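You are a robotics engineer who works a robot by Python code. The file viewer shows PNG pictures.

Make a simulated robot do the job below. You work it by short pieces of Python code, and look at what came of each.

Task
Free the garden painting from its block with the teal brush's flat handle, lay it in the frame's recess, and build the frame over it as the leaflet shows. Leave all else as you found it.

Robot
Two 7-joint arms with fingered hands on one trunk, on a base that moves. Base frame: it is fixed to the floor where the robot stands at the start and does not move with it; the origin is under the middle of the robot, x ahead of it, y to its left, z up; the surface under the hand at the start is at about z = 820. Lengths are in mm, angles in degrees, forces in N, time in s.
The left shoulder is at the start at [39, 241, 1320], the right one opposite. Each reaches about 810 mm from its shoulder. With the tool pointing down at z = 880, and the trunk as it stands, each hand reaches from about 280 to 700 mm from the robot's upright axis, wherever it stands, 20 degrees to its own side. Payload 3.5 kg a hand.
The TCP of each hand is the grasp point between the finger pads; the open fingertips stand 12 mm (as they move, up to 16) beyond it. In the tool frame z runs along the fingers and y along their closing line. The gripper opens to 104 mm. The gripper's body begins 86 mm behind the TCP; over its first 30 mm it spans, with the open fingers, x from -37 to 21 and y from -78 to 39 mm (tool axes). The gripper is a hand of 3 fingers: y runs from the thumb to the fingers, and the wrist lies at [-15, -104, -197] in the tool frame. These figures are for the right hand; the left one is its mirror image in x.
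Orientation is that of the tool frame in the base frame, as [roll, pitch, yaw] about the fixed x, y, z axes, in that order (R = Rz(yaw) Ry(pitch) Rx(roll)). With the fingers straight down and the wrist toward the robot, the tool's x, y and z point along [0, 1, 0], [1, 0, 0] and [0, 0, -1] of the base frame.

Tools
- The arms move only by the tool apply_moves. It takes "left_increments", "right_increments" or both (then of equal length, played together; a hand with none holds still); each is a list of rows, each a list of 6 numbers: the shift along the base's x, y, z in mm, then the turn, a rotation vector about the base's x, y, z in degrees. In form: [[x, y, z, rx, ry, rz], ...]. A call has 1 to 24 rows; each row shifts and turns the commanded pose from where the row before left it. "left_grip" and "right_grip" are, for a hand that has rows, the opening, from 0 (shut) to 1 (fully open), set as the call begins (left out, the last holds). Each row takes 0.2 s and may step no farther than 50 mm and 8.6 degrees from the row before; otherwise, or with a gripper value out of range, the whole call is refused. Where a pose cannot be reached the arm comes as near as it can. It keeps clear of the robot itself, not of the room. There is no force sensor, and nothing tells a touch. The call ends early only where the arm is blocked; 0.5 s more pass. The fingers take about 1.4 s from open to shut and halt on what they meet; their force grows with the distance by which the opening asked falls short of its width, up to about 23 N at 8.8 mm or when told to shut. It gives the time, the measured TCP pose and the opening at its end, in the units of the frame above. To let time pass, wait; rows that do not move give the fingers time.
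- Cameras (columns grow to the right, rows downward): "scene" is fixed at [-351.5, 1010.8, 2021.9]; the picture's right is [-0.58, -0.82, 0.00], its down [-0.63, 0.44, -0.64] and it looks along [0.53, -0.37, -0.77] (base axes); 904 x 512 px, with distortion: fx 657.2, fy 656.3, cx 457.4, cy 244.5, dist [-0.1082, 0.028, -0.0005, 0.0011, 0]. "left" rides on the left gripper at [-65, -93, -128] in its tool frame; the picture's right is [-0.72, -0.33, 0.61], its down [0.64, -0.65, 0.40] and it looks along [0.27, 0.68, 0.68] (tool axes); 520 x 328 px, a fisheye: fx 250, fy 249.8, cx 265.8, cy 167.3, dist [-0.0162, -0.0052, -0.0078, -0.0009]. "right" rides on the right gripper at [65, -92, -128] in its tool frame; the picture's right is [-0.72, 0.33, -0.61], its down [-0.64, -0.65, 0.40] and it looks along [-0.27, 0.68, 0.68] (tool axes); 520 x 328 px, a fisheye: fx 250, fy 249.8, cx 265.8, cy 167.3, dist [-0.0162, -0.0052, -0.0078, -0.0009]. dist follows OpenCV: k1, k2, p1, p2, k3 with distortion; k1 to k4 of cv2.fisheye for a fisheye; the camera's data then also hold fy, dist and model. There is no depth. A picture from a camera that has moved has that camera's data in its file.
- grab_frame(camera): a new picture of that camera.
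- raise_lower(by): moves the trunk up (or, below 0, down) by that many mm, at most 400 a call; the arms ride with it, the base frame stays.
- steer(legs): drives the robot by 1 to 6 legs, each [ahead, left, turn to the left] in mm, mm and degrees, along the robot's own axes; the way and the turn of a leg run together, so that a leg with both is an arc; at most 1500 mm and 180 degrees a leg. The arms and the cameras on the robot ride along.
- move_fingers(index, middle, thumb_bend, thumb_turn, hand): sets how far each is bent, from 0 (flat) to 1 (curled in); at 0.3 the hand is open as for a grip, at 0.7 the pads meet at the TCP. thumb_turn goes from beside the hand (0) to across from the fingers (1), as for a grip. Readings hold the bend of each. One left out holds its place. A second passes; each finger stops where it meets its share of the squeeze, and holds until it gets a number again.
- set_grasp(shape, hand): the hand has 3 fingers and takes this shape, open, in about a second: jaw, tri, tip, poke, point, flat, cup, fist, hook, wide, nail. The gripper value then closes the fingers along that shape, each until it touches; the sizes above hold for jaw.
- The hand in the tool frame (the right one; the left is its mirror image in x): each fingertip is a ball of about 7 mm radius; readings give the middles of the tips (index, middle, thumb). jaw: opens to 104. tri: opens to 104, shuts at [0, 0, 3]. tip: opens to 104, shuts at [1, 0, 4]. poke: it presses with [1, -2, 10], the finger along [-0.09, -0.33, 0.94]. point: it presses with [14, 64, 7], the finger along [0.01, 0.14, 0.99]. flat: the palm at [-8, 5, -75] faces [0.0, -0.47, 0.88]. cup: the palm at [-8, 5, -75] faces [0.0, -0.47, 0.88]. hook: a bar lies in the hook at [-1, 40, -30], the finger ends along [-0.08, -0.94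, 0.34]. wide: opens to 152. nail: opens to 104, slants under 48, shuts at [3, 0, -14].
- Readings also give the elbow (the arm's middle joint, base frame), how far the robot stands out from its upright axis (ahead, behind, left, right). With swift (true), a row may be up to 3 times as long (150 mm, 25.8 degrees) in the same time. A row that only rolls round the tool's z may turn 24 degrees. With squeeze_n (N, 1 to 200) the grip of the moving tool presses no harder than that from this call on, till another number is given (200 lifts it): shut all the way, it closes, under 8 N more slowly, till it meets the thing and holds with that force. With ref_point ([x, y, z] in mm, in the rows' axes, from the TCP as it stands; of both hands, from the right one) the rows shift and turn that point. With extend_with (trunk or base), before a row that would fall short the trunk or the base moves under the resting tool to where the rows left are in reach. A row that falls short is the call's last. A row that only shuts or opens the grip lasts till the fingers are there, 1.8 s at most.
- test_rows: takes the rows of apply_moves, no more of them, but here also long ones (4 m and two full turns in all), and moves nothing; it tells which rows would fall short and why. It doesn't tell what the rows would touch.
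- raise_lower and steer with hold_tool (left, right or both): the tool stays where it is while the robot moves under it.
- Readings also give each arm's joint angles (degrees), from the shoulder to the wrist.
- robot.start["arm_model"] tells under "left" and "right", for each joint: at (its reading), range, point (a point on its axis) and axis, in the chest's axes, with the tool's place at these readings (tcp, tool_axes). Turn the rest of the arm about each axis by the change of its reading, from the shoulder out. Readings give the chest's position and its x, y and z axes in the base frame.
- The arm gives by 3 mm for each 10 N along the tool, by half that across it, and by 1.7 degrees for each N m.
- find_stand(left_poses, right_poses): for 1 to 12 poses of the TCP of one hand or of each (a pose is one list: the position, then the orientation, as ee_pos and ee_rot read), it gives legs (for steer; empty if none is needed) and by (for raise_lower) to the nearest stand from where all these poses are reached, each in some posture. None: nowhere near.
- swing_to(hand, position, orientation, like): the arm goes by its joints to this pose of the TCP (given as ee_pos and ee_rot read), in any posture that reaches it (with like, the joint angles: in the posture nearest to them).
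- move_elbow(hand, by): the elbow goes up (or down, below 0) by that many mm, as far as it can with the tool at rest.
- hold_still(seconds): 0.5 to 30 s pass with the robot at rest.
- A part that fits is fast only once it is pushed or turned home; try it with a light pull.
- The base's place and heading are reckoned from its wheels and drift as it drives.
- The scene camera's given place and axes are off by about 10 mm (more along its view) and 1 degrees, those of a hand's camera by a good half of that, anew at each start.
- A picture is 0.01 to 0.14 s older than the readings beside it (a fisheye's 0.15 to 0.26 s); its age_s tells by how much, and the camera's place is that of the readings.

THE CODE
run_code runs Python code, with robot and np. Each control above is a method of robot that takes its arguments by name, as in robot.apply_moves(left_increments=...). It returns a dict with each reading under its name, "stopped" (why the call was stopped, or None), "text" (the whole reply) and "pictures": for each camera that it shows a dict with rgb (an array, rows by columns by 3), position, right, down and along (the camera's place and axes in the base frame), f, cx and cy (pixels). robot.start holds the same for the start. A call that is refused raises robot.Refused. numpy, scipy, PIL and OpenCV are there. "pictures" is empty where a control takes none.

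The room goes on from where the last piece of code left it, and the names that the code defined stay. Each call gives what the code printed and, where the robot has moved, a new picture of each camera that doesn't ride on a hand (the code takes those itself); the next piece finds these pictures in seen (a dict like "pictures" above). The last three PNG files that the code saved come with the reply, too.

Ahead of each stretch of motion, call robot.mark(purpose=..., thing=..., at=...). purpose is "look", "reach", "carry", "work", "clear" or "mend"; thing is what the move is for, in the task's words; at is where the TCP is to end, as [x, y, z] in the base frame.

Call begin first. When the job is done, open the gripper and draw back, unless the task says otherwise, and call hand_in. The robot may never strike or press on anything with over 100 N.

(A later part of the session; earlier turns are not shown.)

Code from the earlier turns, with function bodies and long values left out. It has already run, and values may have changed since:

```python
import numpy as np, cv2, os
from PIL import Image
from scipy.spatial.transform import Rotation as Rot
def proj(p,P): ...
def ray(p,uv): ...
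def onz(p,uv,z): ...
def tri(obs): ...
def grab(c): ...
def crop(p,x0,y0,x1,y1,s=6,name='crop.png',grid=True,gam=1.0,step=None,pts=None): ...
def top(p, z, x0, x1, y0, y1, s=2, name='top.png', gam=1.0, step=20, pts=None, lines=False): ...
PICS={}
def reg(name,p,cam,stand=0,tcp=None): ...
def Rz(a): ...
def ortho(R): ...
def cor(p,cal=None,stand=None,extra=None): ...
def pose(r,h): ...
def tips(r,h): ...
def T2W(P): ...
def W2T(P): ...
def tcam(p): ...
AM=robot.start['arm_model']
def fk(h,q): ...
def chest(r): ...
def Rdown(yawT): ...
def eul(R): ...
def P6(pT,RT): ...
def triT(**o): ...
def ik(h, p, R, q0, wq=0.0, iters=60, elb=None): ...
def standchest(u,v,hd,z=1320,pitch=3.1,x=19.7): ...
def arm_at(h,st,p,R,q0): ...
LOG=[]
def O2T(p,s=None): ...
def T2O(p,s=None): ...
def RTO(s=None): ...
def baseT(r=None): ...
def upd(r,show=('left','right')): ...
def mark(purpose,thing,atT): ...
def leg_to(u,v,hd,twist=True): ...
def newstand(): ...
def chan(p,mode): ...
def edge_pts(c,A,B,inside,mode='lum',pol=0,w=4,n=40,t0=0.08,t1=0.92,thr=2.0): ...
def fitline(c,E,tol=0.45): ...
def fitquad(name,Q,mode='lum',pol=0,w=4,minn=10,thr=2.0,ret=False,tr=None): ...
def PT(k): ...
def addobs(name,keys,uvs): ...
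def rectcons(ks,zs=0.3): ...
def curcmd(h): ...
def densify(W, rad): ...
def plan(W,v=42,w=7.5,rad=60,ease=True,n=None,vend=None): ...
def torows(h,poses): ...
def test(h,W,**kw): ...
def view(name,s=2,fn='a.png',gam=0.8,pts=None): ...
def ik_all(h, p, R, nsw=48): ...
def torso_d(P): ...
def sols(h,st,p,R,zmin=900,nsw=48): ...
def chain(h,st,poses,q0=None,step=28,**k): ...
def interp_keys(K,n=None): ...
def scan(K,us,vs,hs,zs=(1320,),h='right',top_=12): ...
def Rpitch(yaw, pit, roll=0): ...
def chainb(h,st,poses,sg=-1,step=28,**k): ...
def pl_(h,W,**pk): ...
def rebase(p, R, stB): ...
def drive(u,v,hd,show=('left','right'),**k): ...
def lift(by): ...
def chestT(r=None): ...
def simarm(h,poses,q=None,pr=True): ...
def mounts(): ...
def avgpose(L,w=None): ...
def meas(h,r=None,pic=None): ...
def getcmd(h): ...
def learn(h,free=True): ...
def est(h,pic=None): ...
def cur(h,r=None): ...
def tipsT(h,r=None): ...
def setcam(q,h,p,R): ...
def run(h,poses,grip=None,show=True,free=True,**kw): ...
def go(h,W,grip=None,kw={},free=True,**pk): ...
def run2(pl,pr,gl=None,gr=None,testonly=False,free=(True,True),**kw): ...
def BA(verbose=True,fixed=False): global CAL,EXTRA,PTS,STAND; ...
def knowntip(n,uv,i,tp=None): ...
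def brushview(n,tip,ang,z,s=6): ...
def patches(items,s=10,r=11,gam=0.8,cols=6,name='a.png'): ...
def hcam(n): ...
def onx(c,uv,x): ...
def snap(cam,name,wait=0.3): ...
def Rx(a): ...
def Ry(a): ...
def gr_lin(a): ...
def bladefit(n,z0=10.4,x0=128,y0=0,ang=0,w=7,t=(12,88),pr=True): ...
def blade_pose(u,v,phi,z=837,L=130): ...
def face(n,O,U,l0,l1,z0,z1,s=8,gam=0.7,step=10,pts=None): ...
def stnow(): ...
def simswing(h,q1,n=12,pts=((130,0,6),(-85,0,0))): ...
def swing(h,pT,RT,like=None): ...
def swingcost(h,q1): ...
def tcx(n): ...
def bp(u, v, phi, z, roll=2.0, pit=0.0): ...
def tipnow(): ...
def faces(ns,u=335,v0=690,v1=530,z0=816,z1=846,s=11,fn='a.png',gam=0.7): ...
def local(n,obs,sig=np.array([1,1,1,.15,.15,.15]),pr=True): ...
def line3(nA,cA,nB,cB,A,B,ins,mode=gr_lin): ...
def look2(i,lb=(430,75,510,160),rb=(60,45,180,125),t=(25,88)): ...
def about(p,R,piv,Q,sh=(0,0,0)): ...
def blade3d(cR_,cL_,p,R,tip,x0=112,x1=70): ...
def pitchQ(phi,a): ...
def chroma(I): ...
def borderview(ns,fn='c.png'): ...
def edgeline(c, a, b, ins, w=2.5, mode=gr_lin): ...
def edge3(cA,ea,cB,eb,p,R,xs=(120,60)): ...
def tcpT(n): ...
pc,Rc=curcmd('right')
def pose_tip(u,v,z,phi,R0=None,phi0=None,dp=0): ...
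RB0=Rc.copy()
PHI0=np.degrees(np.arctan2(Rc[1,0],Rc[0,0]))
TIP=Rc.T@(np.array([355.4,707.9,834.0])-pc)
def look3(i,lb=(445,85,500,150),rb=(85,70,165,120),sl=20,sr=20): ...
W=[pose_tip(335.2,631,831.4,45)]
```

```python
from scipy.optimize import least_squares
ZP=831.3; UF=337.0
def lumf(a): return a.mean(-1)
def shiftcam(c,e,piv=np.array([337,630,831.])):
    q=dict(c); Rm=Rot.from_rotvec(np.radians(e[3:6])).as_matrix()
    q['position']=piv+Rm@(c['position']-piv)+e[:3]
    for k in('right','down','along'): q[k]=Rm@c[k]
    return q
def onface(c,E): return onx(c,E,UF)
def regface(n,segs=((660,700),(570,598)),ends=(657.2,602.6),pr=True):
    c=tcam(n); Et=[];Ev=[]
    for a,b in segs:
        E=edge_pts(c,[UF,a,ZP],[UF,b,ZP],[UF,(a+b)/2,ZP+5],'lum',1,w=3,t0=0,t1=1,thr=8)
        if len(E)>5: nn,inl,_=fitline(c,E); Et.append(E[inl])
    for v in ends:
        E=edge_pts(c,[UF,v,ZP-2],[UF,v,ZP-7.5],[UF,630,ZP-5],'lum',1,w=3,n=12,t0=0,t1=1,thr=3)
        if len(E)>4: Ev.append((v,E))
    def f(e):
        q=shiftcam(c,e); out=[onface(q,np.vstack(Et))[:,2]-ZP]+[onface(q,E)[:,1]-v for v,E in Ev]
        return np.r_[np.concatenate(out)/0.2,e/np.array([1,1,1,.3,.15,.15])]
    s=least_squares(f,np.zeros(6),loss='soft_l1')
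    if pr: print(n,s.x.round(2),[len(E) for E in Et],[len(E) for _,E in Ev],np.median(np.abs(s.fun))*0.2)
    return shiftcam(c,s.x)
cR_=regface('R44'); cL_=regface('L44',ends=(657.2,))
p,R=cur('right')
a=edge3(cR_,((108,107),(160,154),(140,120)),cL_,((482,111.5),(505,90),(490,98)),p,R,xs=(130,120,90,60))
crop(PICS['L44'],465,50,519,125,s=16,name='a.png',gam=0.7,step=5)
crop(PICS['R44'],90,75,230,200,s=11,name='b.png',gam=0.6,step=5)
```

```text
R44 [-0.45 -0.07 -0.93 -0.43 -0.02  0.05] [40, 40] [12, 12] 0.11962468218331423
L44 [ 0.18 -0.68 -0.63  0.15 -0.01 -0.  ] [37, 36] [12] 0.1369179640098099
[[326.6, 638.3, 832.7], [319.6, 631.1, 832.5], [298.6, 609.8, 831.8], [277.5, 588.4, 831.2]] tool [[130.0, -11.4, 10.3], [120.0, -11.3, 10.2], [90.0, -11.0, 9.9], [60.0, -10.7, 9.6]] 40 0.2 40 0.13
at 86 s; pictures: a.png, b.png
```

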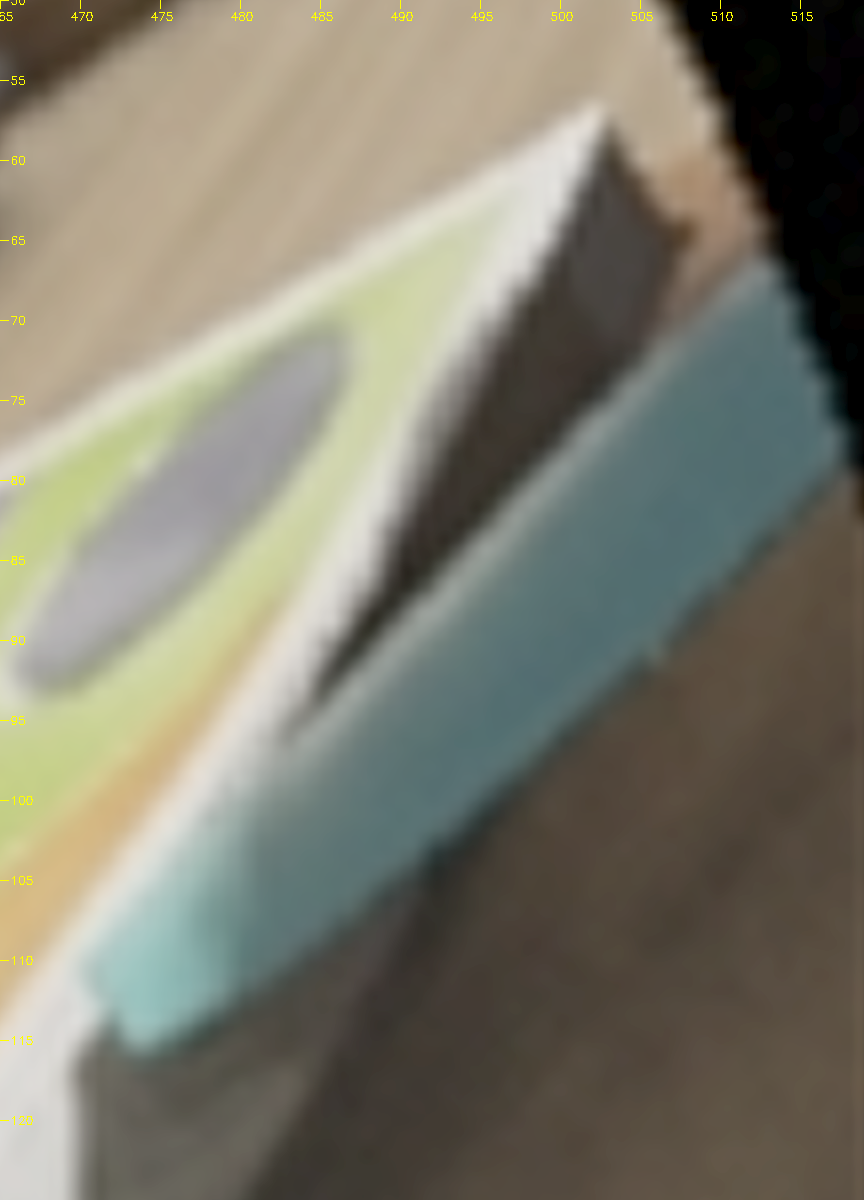

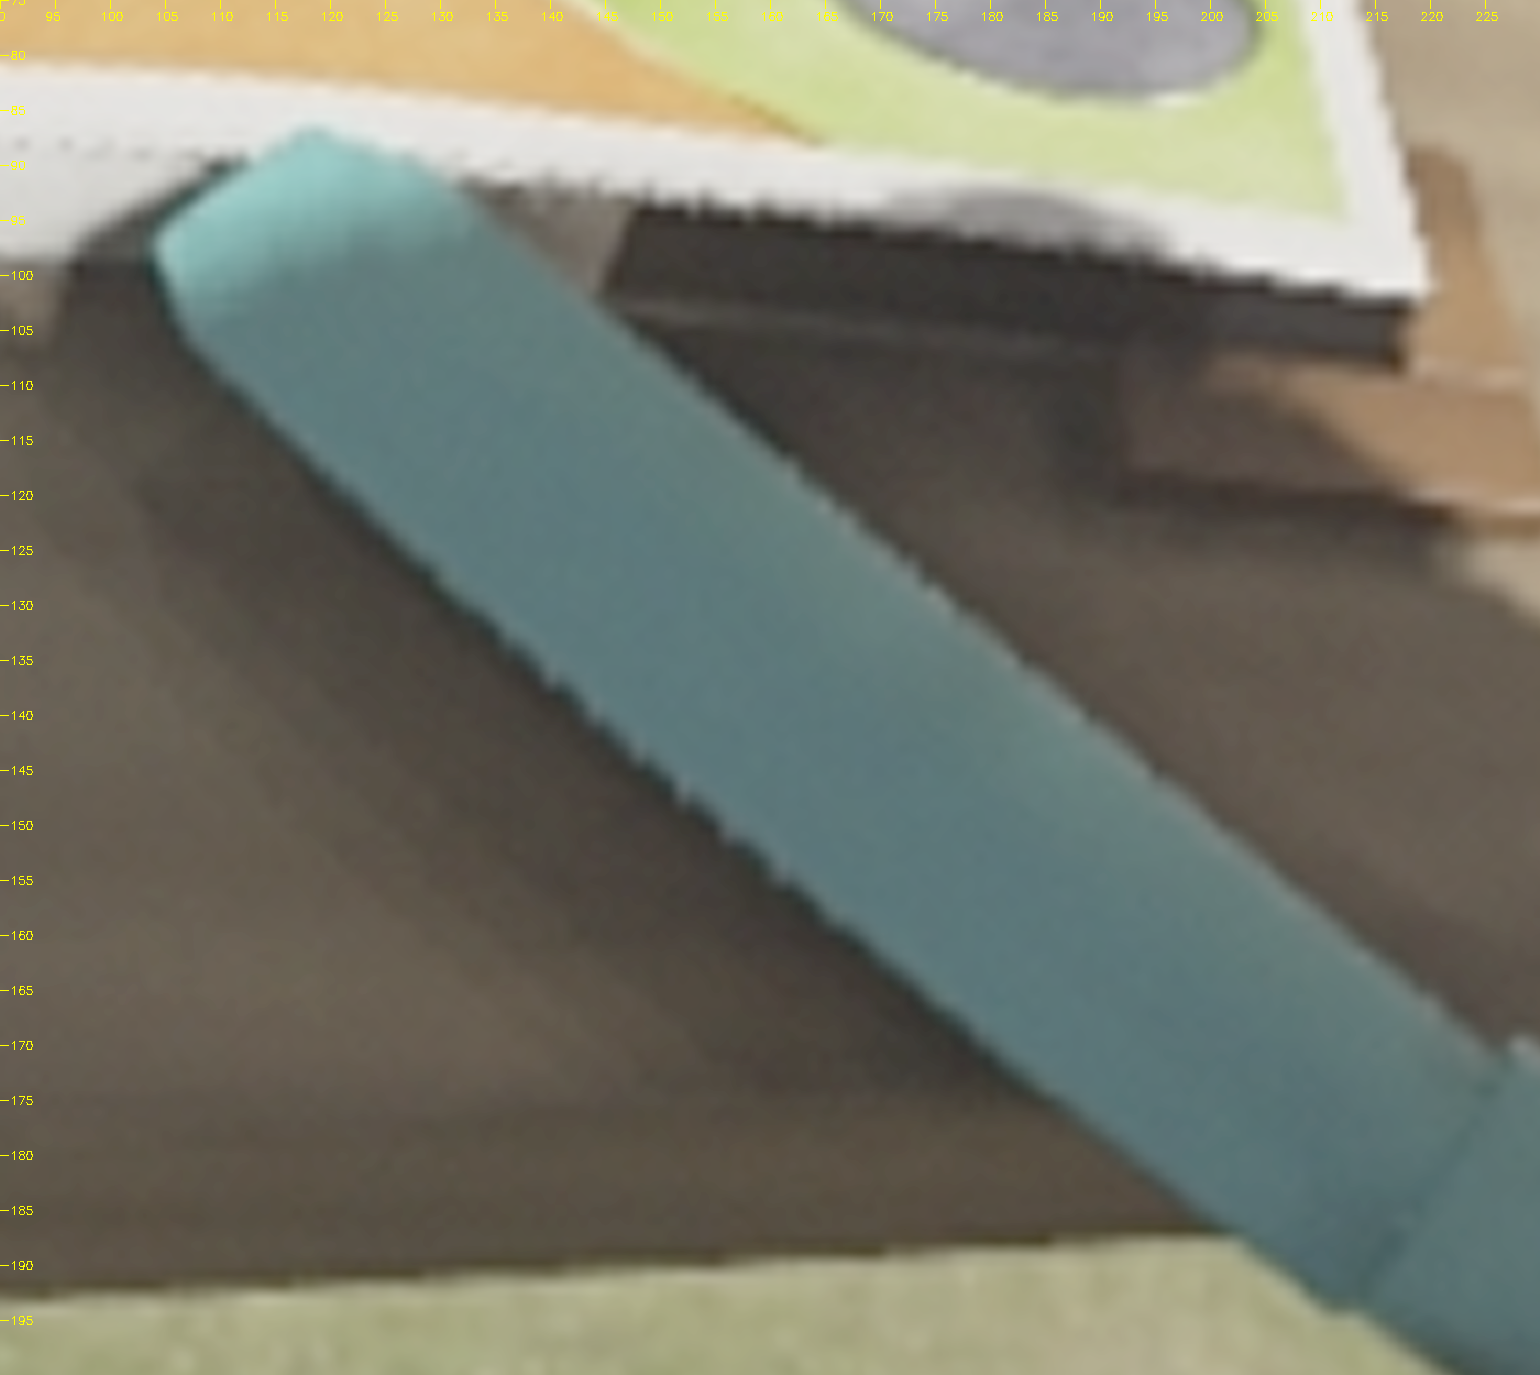

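```python
ims=[]
for n in ['R30','R33','R38','R41','R42','R43','R44']:
    im=crop(PICS[n],90,72,150,122,s=8,name='t.jpg',gam=0.7,step=10,pts=[(104,97),(118,86.7),(107,106),(128,89.5)]); cv2.putText(im,n,(380,390),0,0.8,(255,255,0),2); ims.append(im)
ims.append(np.zeros_like(ims[0]))
Image.fromarray(np.vstack([np.hstack(ims[i:i+4]) for i in range(0,8,4)])).save('a.png')
ims=[]
for n in ['R30','R33','R38','R41','R42','R43','R44']:
    im=crop(PICS[n],200,150,310,240,s=4.4,name='t.jpg',gam=0.5,step=10,pts=[(214,194),(228,170),(293,215)]); cv2.putText(im,n,(380,390),0,0.8,(255,255,0),2); ims.append(im)
ims.append(np.zeros_like(ims[0]))
Image.fromarray(np.vstack([np.hstack(ims[i:i+4]) for i in range(0,8,4)])).save('b.png')
c=hcam('R44')
for d in ([0,0,0],[1,0,0],[0,1,0],[0,0,1]): print(d,proj(c,np.array([130,-6,12.])+d).round(2))
```

```text
[0, 0, 0] [[105.01  98.25]]
[1, 0, 0] [[104.09  97.35]]
[0, 1, 0] [[106.05  97.46]]
[0, 0, 1] [[104.82  99.18]]
at 86 s; pictures: a.png, b.png
```

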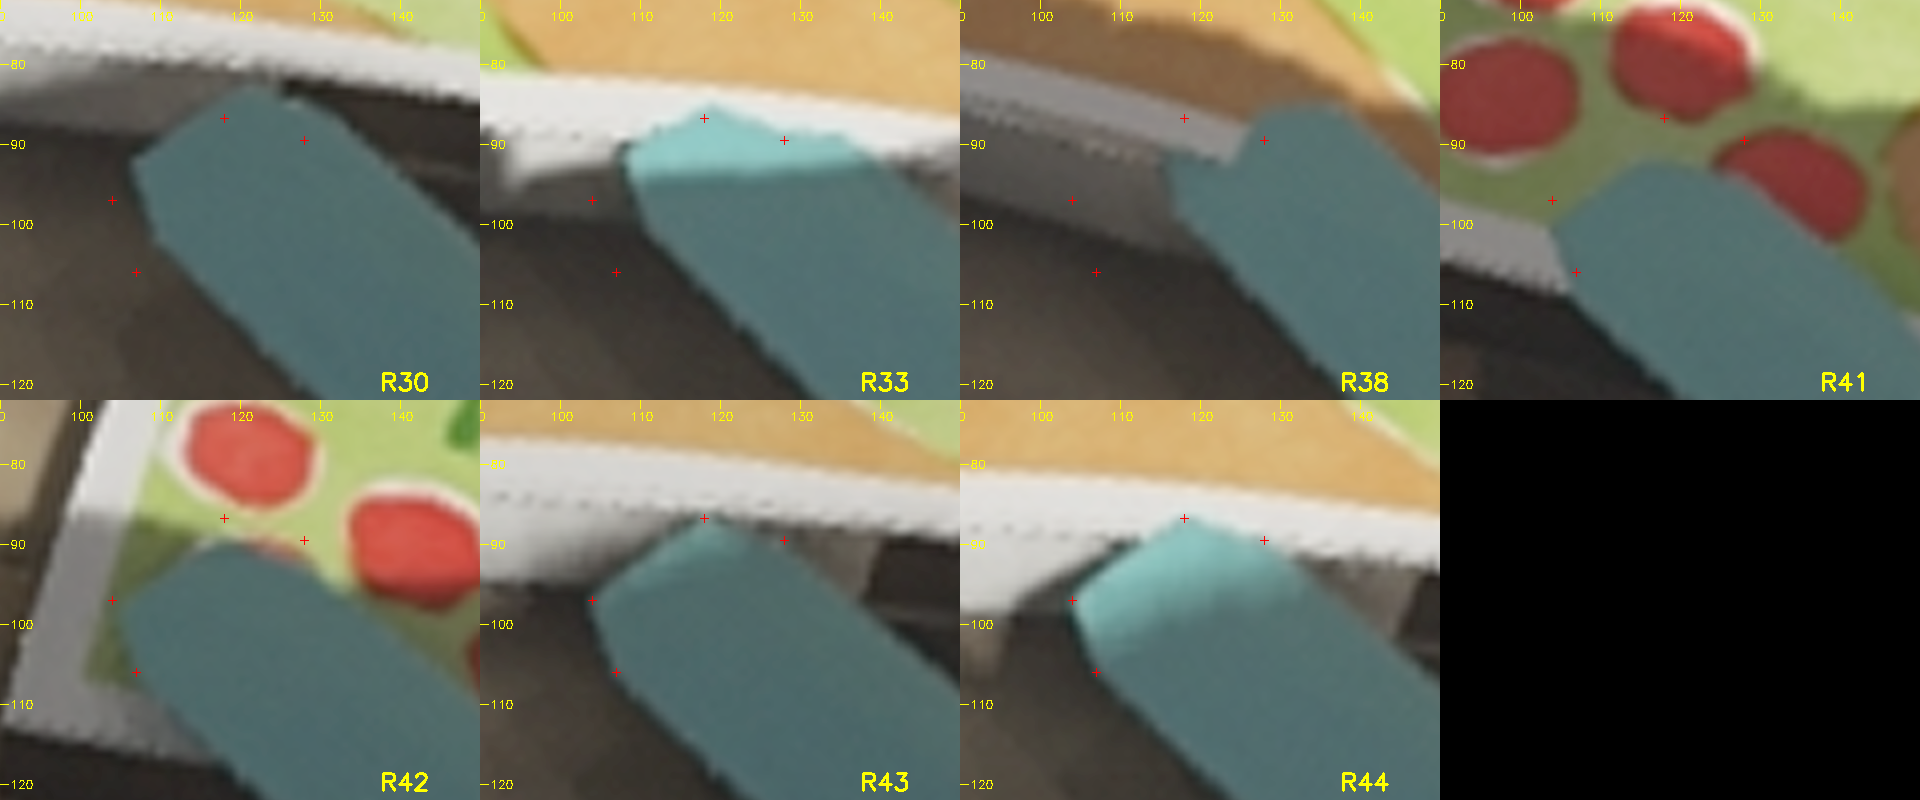

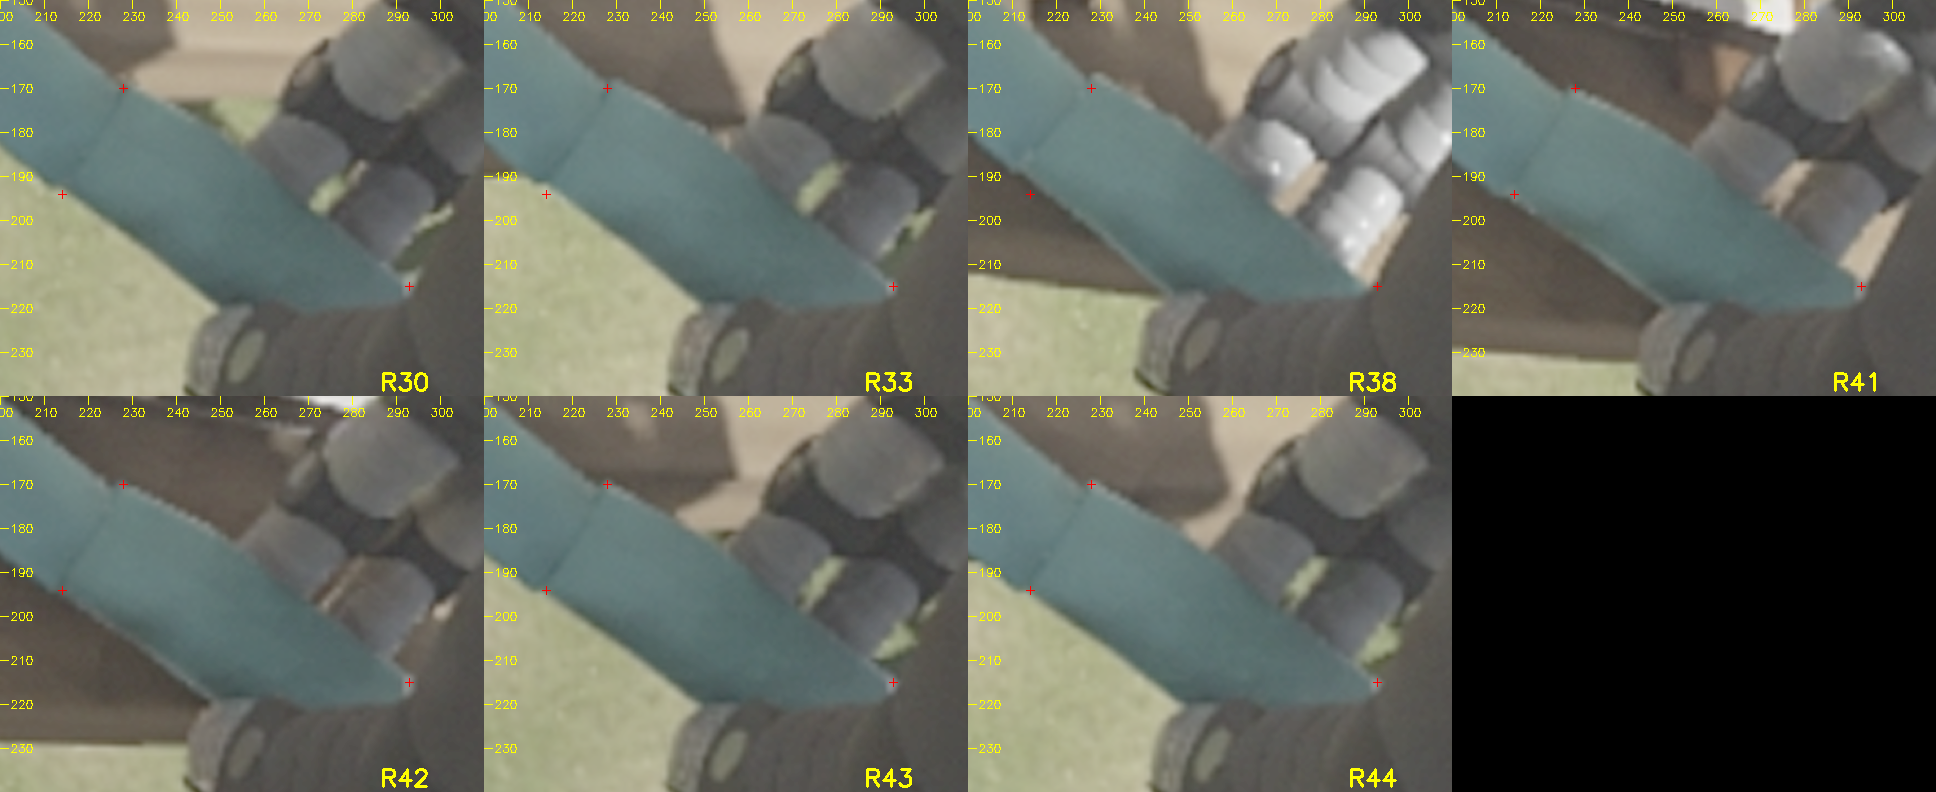

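```python
W=[pose_tip(330.5,626.5,831.4,45),pose_tip(330.5,626.5,830.0,45),pose_tip(336,631.5,830.0,45)]
mark('work','garden painting: slip the brush handle into the gap',W[-1][0])
go('right',W,v=3,w=3,rad=0.7,free=False)
look3(45)
faces(['L45','R45'],u=337,v0=670,v1=590,z0=818,z1=842,s=22,fn='c.png',gam=0.8)
```

```text
right t 87.2 [243.  539.6 838.4] z [ 0.046  0.003 -0.999] y [ 0.705 -0.708  0.03 ] w 18.0 elb [  8. 368. 976.] q [13, 5, -44, 104, -31, -111, 92]
   err [0.2 0.6 0. ] [ 0.05  0.24 -0.05]
at 87 s; pictures: scene, a.png, b.png, c.png
```

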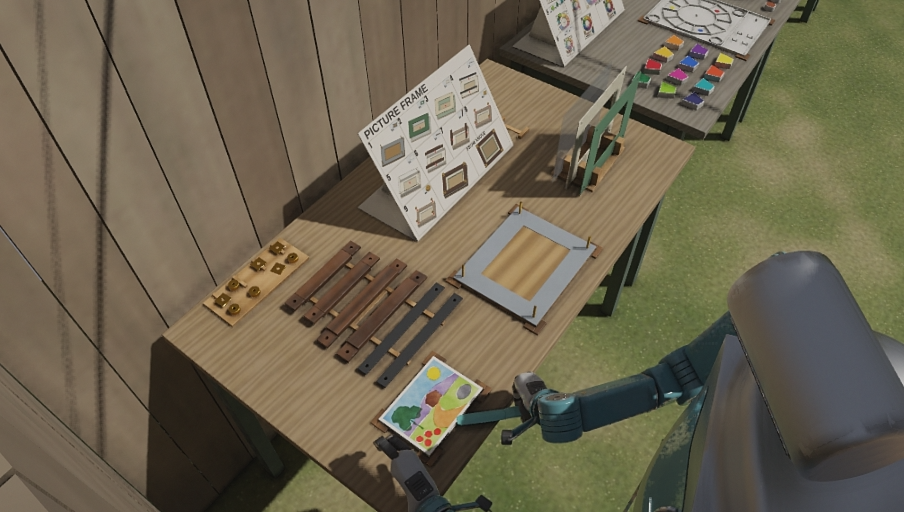

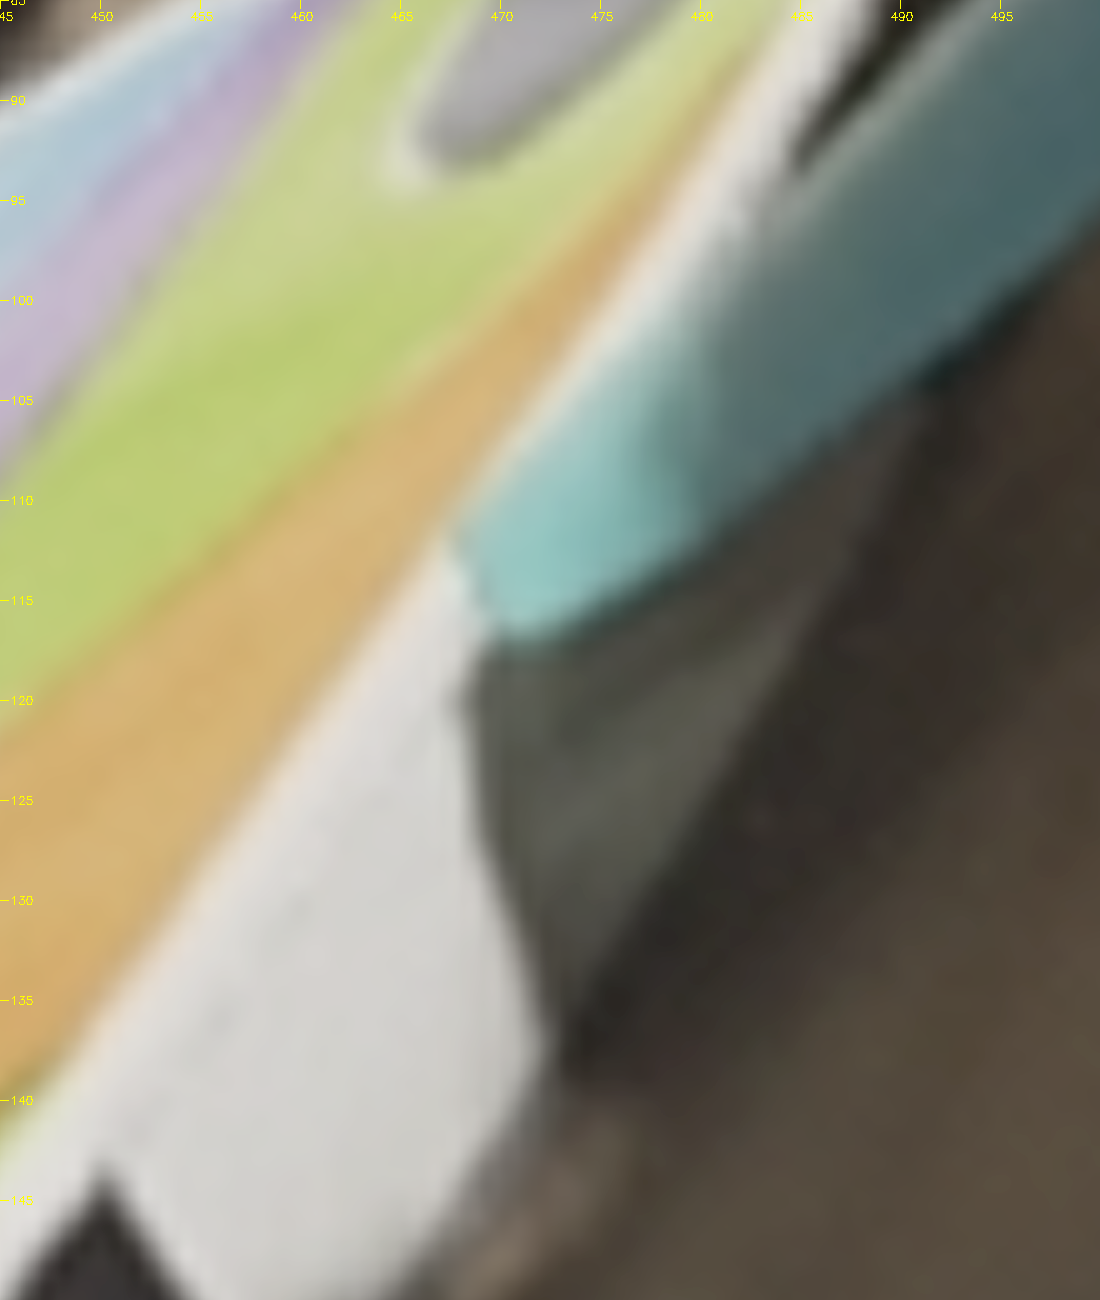

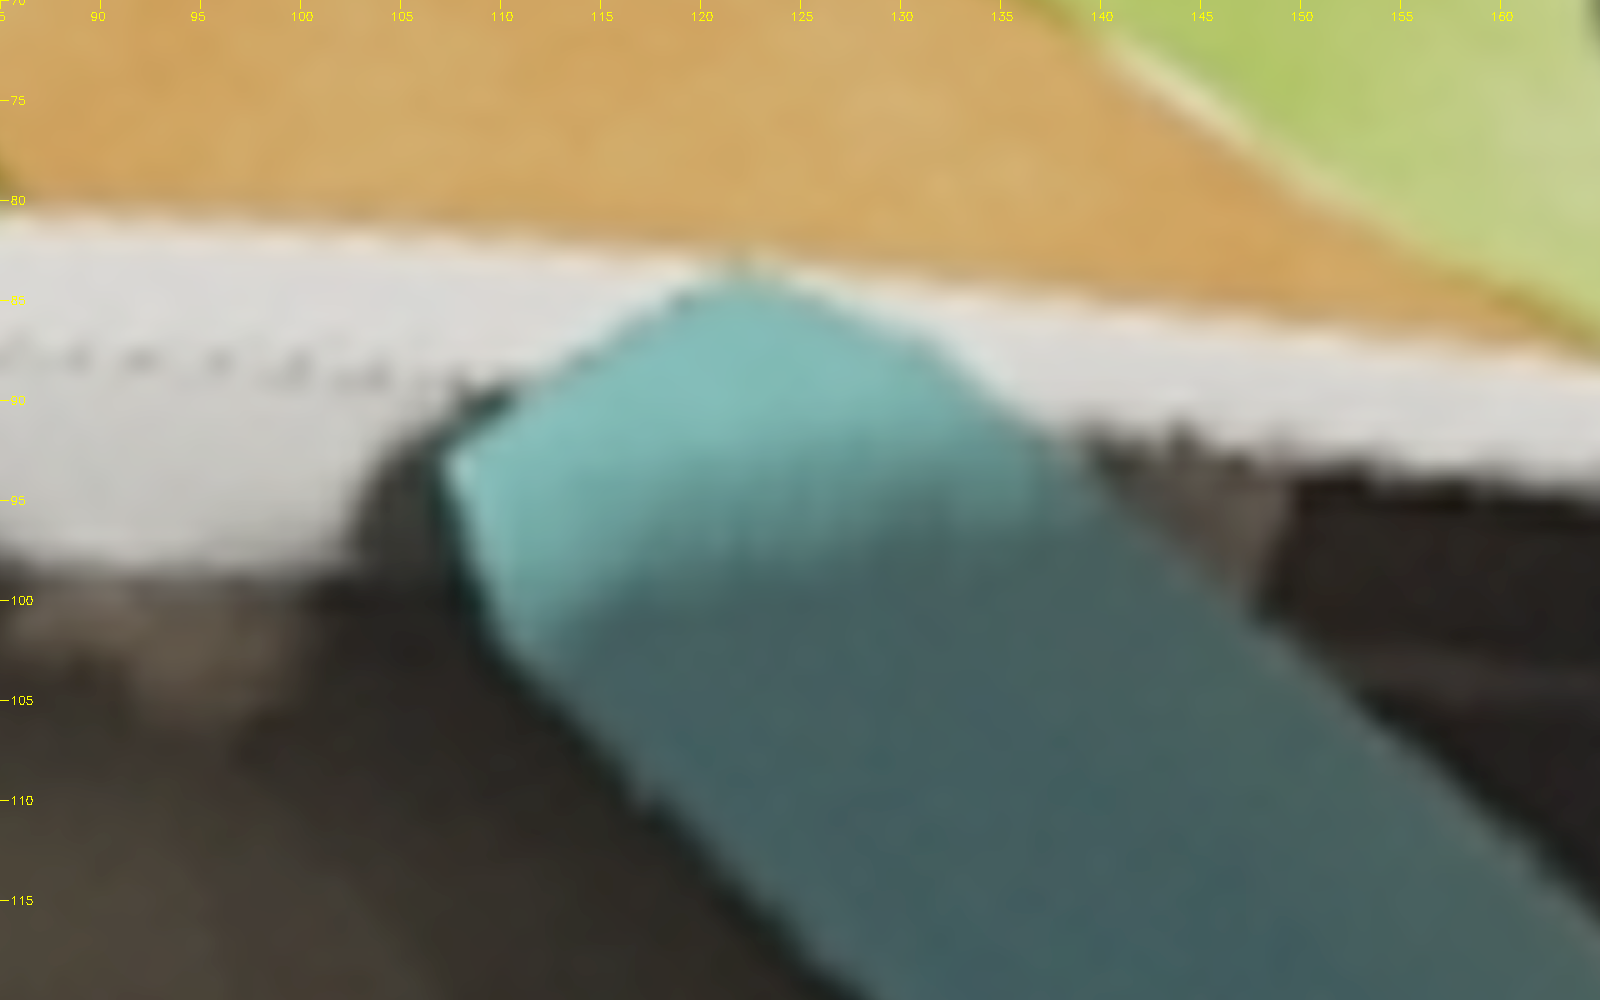

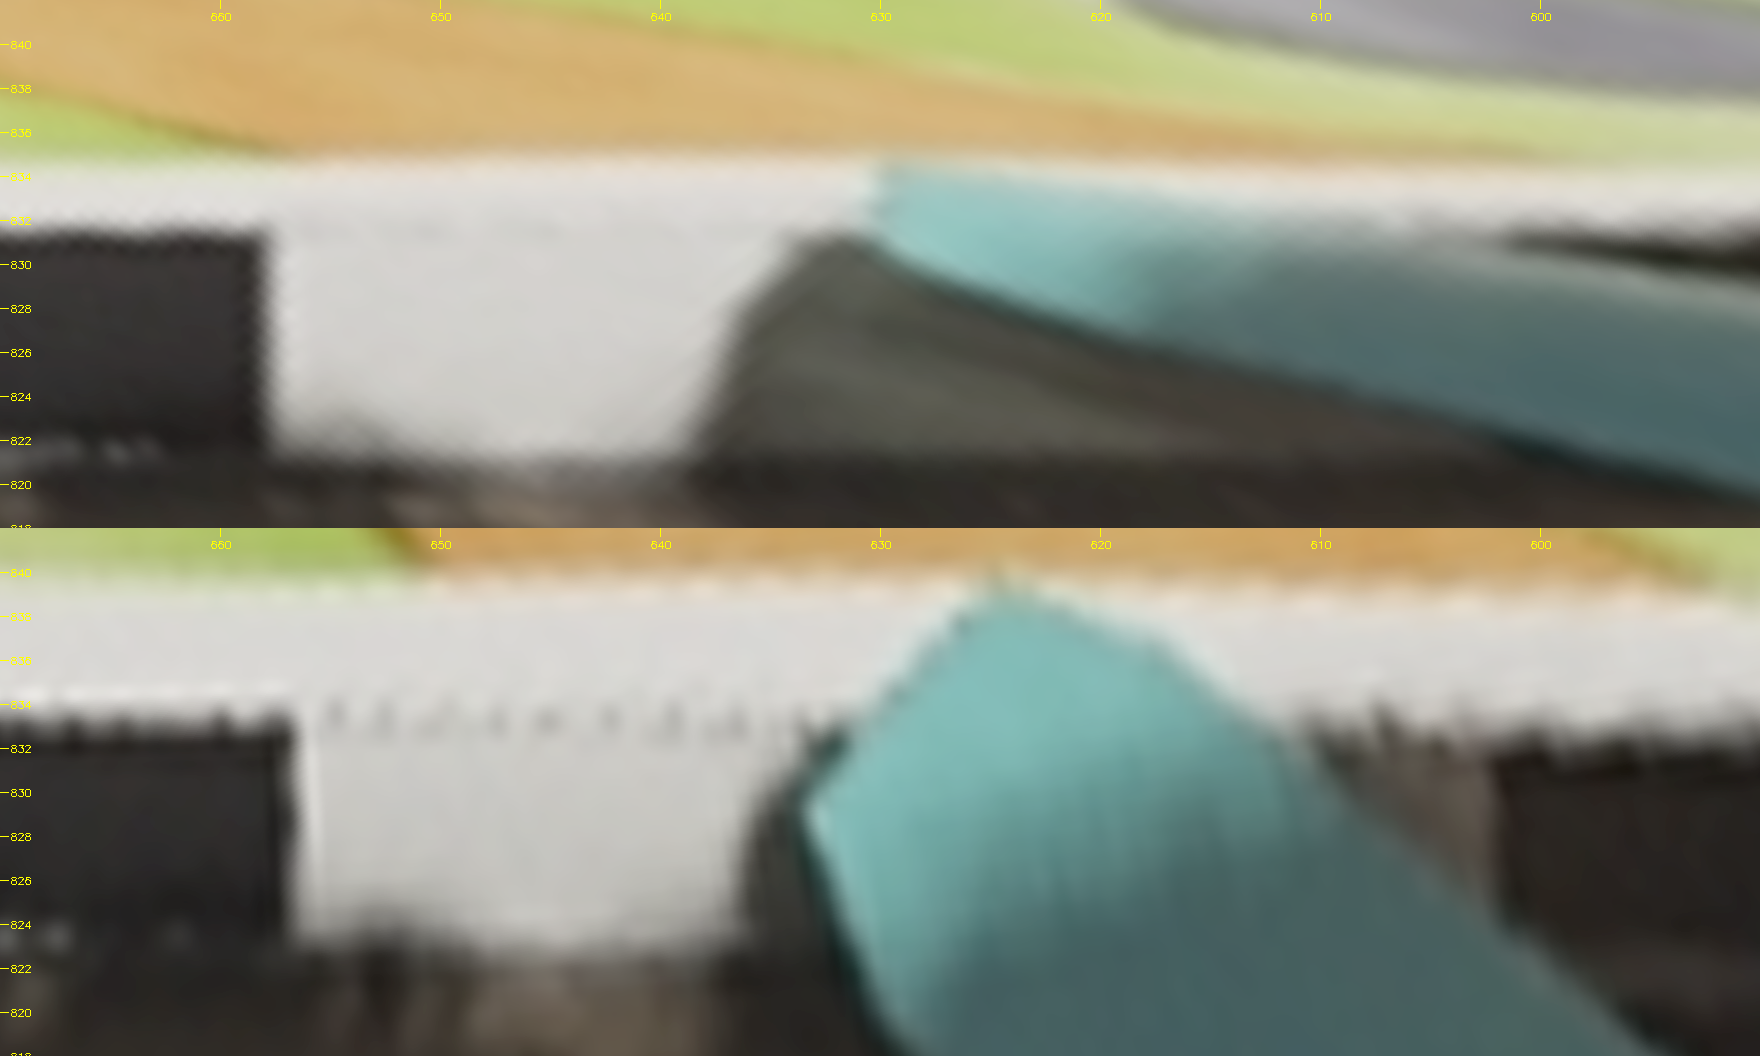

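```python
cR_=regface('R45'); cL_=regface('L45',ends=(657.2,))
p,R=cur('right')
a=edge3(cR_,((111,103),(163,151),(140,115)),cL_,((480,112),(505,90),(490,98)),p,R,xs=(130,120,90,60))
for k,(a,b) in {'tipL':((107,93),(471,117.5)),'tipR':((122,83),(467,111.5))}.items():
    X,e=tri([(cR_,a),(cL_,b)]); print(k,X.round(1),e,'tool',(R.T@(X-p)).round(1))
snap('right','R45b')
A=[crop(PICS[n],190,130,330,270,s=6.5,name='t.jpg',gam=0.5,step=10,pts=[(214,194),(228,170),(293,215),(243,235),(264,170),(256,183),(272,200)]) for n in('R44','R45b')]
Image.fromarray(np.hstack(A)).save('a.png')
for r in LOG[-4:]: print(r['right_fingertips'],r['right_bend'],r['right_grip_width'])
crop(PICS['R45b'],85,70,165,120,s=12,name='b.png',gam=0.8,step=5)
```

```text
R45 [-0.28  0.64 -1.56 -0.46 -0.03  0.07] [36, 40] [12, 12] 0.10066845441411942
L45 [ 0.3  -0.82 -0.71  0.23 -0.02 -0.  ] [35, 34] [12] 0.17081225104675468
[[329.9, 637.1, 832.2], [322.7, 630.1, 831.9], [301.2, 609.2, 830.9], [279.7, 588.3, 830.0]] tool [[130.0, -8.0, 10.5], [120.0, -8.1, 10.4], [90.0, -8.5, 10.3], [60.0, -8.9, 10.2]] 40 0.14 40 0.15
tipL [332.1 634.6 832.2] [array([0.2, 0.6]), array([-0.6, -0. ])] tool [129.8  -4.6  10.6]
tipR [342.5 624.3 832.3] [array([0.1, 0.2]), array([-0.2, -0. ])] tool [129.9  10.   10.9]
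[[7.0, 16.0, 5.3], [-10.4, 17.2, 4.2], [-0.2, -16.1, 1.7]] [0.63, 0.63, 0.63, 1.0] 18.0
[[6.3, 14.6, 4.8], [-11.1, 16.4, 3.2], [-0.6, -17.5, 3.5]] [0.64, 0.63, 0.63, 1.0] 17.9
[[6.3, 14.6, 4.8], [-11.1, 16.4, 3.2], [-0.6, -17.5, 3.5]] [0.64, 0.63, 0.63, 1.0] 17.9
[[6.3, 14.6, 4.8], [-11.1, 16.4, 3.2], [-0.6, -17.5, 3.5]] [0.64, 0.64, 0.63, 1.0] 18.0
at 87 s; pictures: a.png, b.png
```

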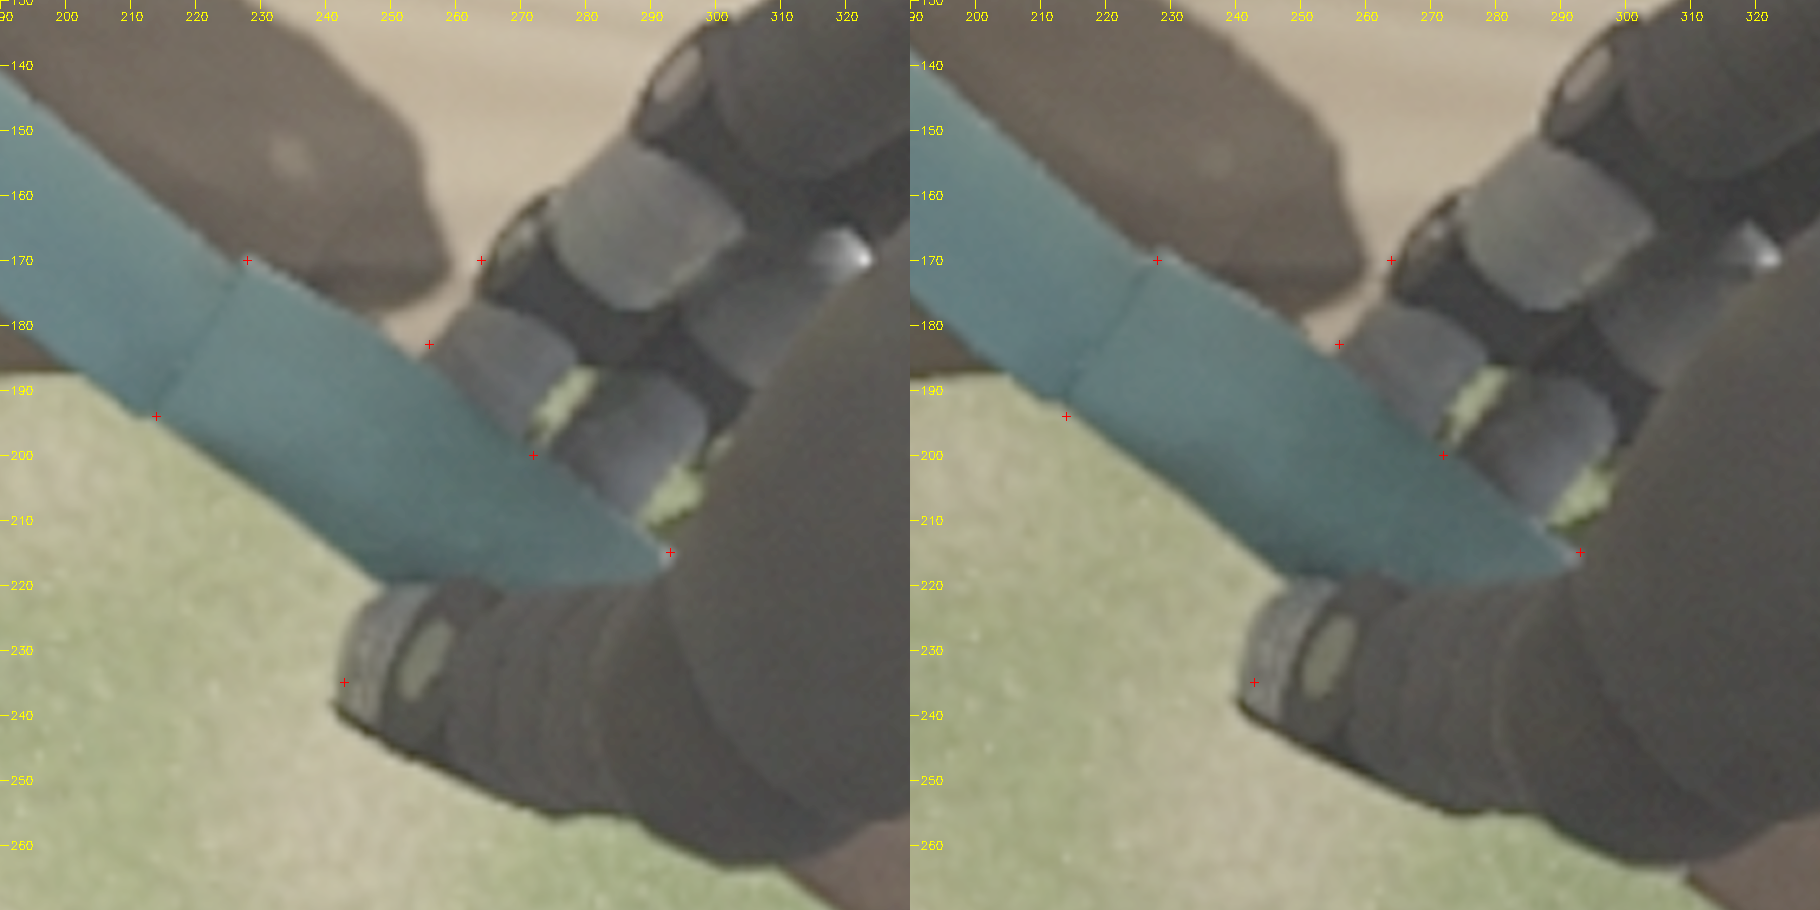

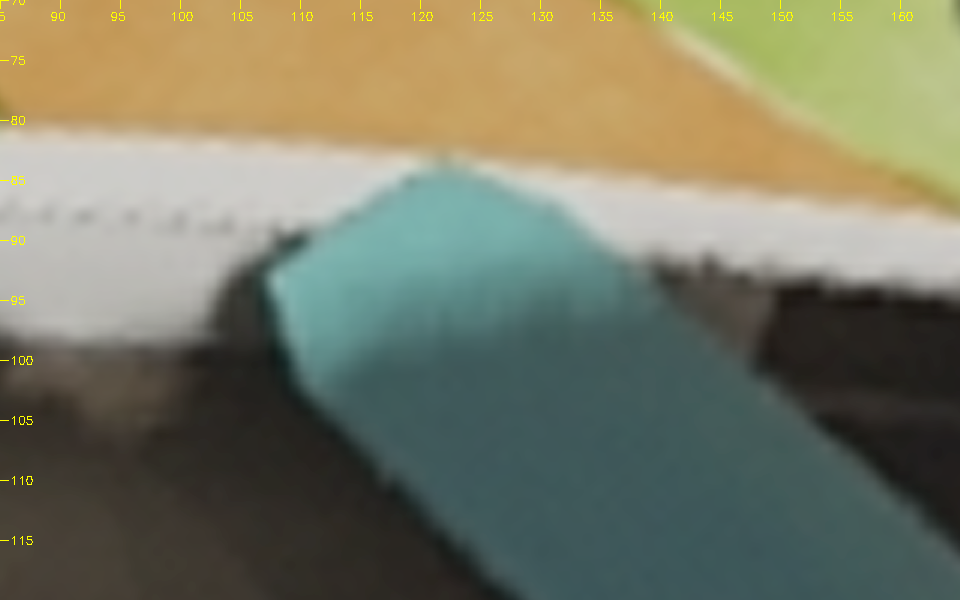

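```python
pc,Rc=curcmd('right'); TIP=Rc.T@(np.array([337.3,629.45,832.25])-pc); print(TIP)
W=[pose_tip(329,622.5,832.3,45),pose_tip(326.5,621.5,831.4,45,dp=2.5),pose_tip(331,626,831.4,45,dp=2.5)]
mark('mend','teal brush: line its handle up with the gap',W[-1][0])
go('right',W,v=5,w=1.3,rad=1.5,free=False)
look3(46)
faces(['L46','R46'],u=337,v0=670,v1=590,z0=818,z1=842,s=22,fn='c.png',gam=0.8)
```

```text
[130.41472506   2.5443581   11.03849705]
right t 89.0 [236.5 537.  843.4] z [ 0.017 -0.027 -0.999] y [ 0.707 -0.707  0.032] w 18.0 elb [  9. 371. 979.] q [14, 5, -44, 105, -31, -114, 90]
   err [-0.3  1.1  0.2] [0.09 0.09 0.01]
at 89 s; pictures: scene, a.png, b.png, c.png
```

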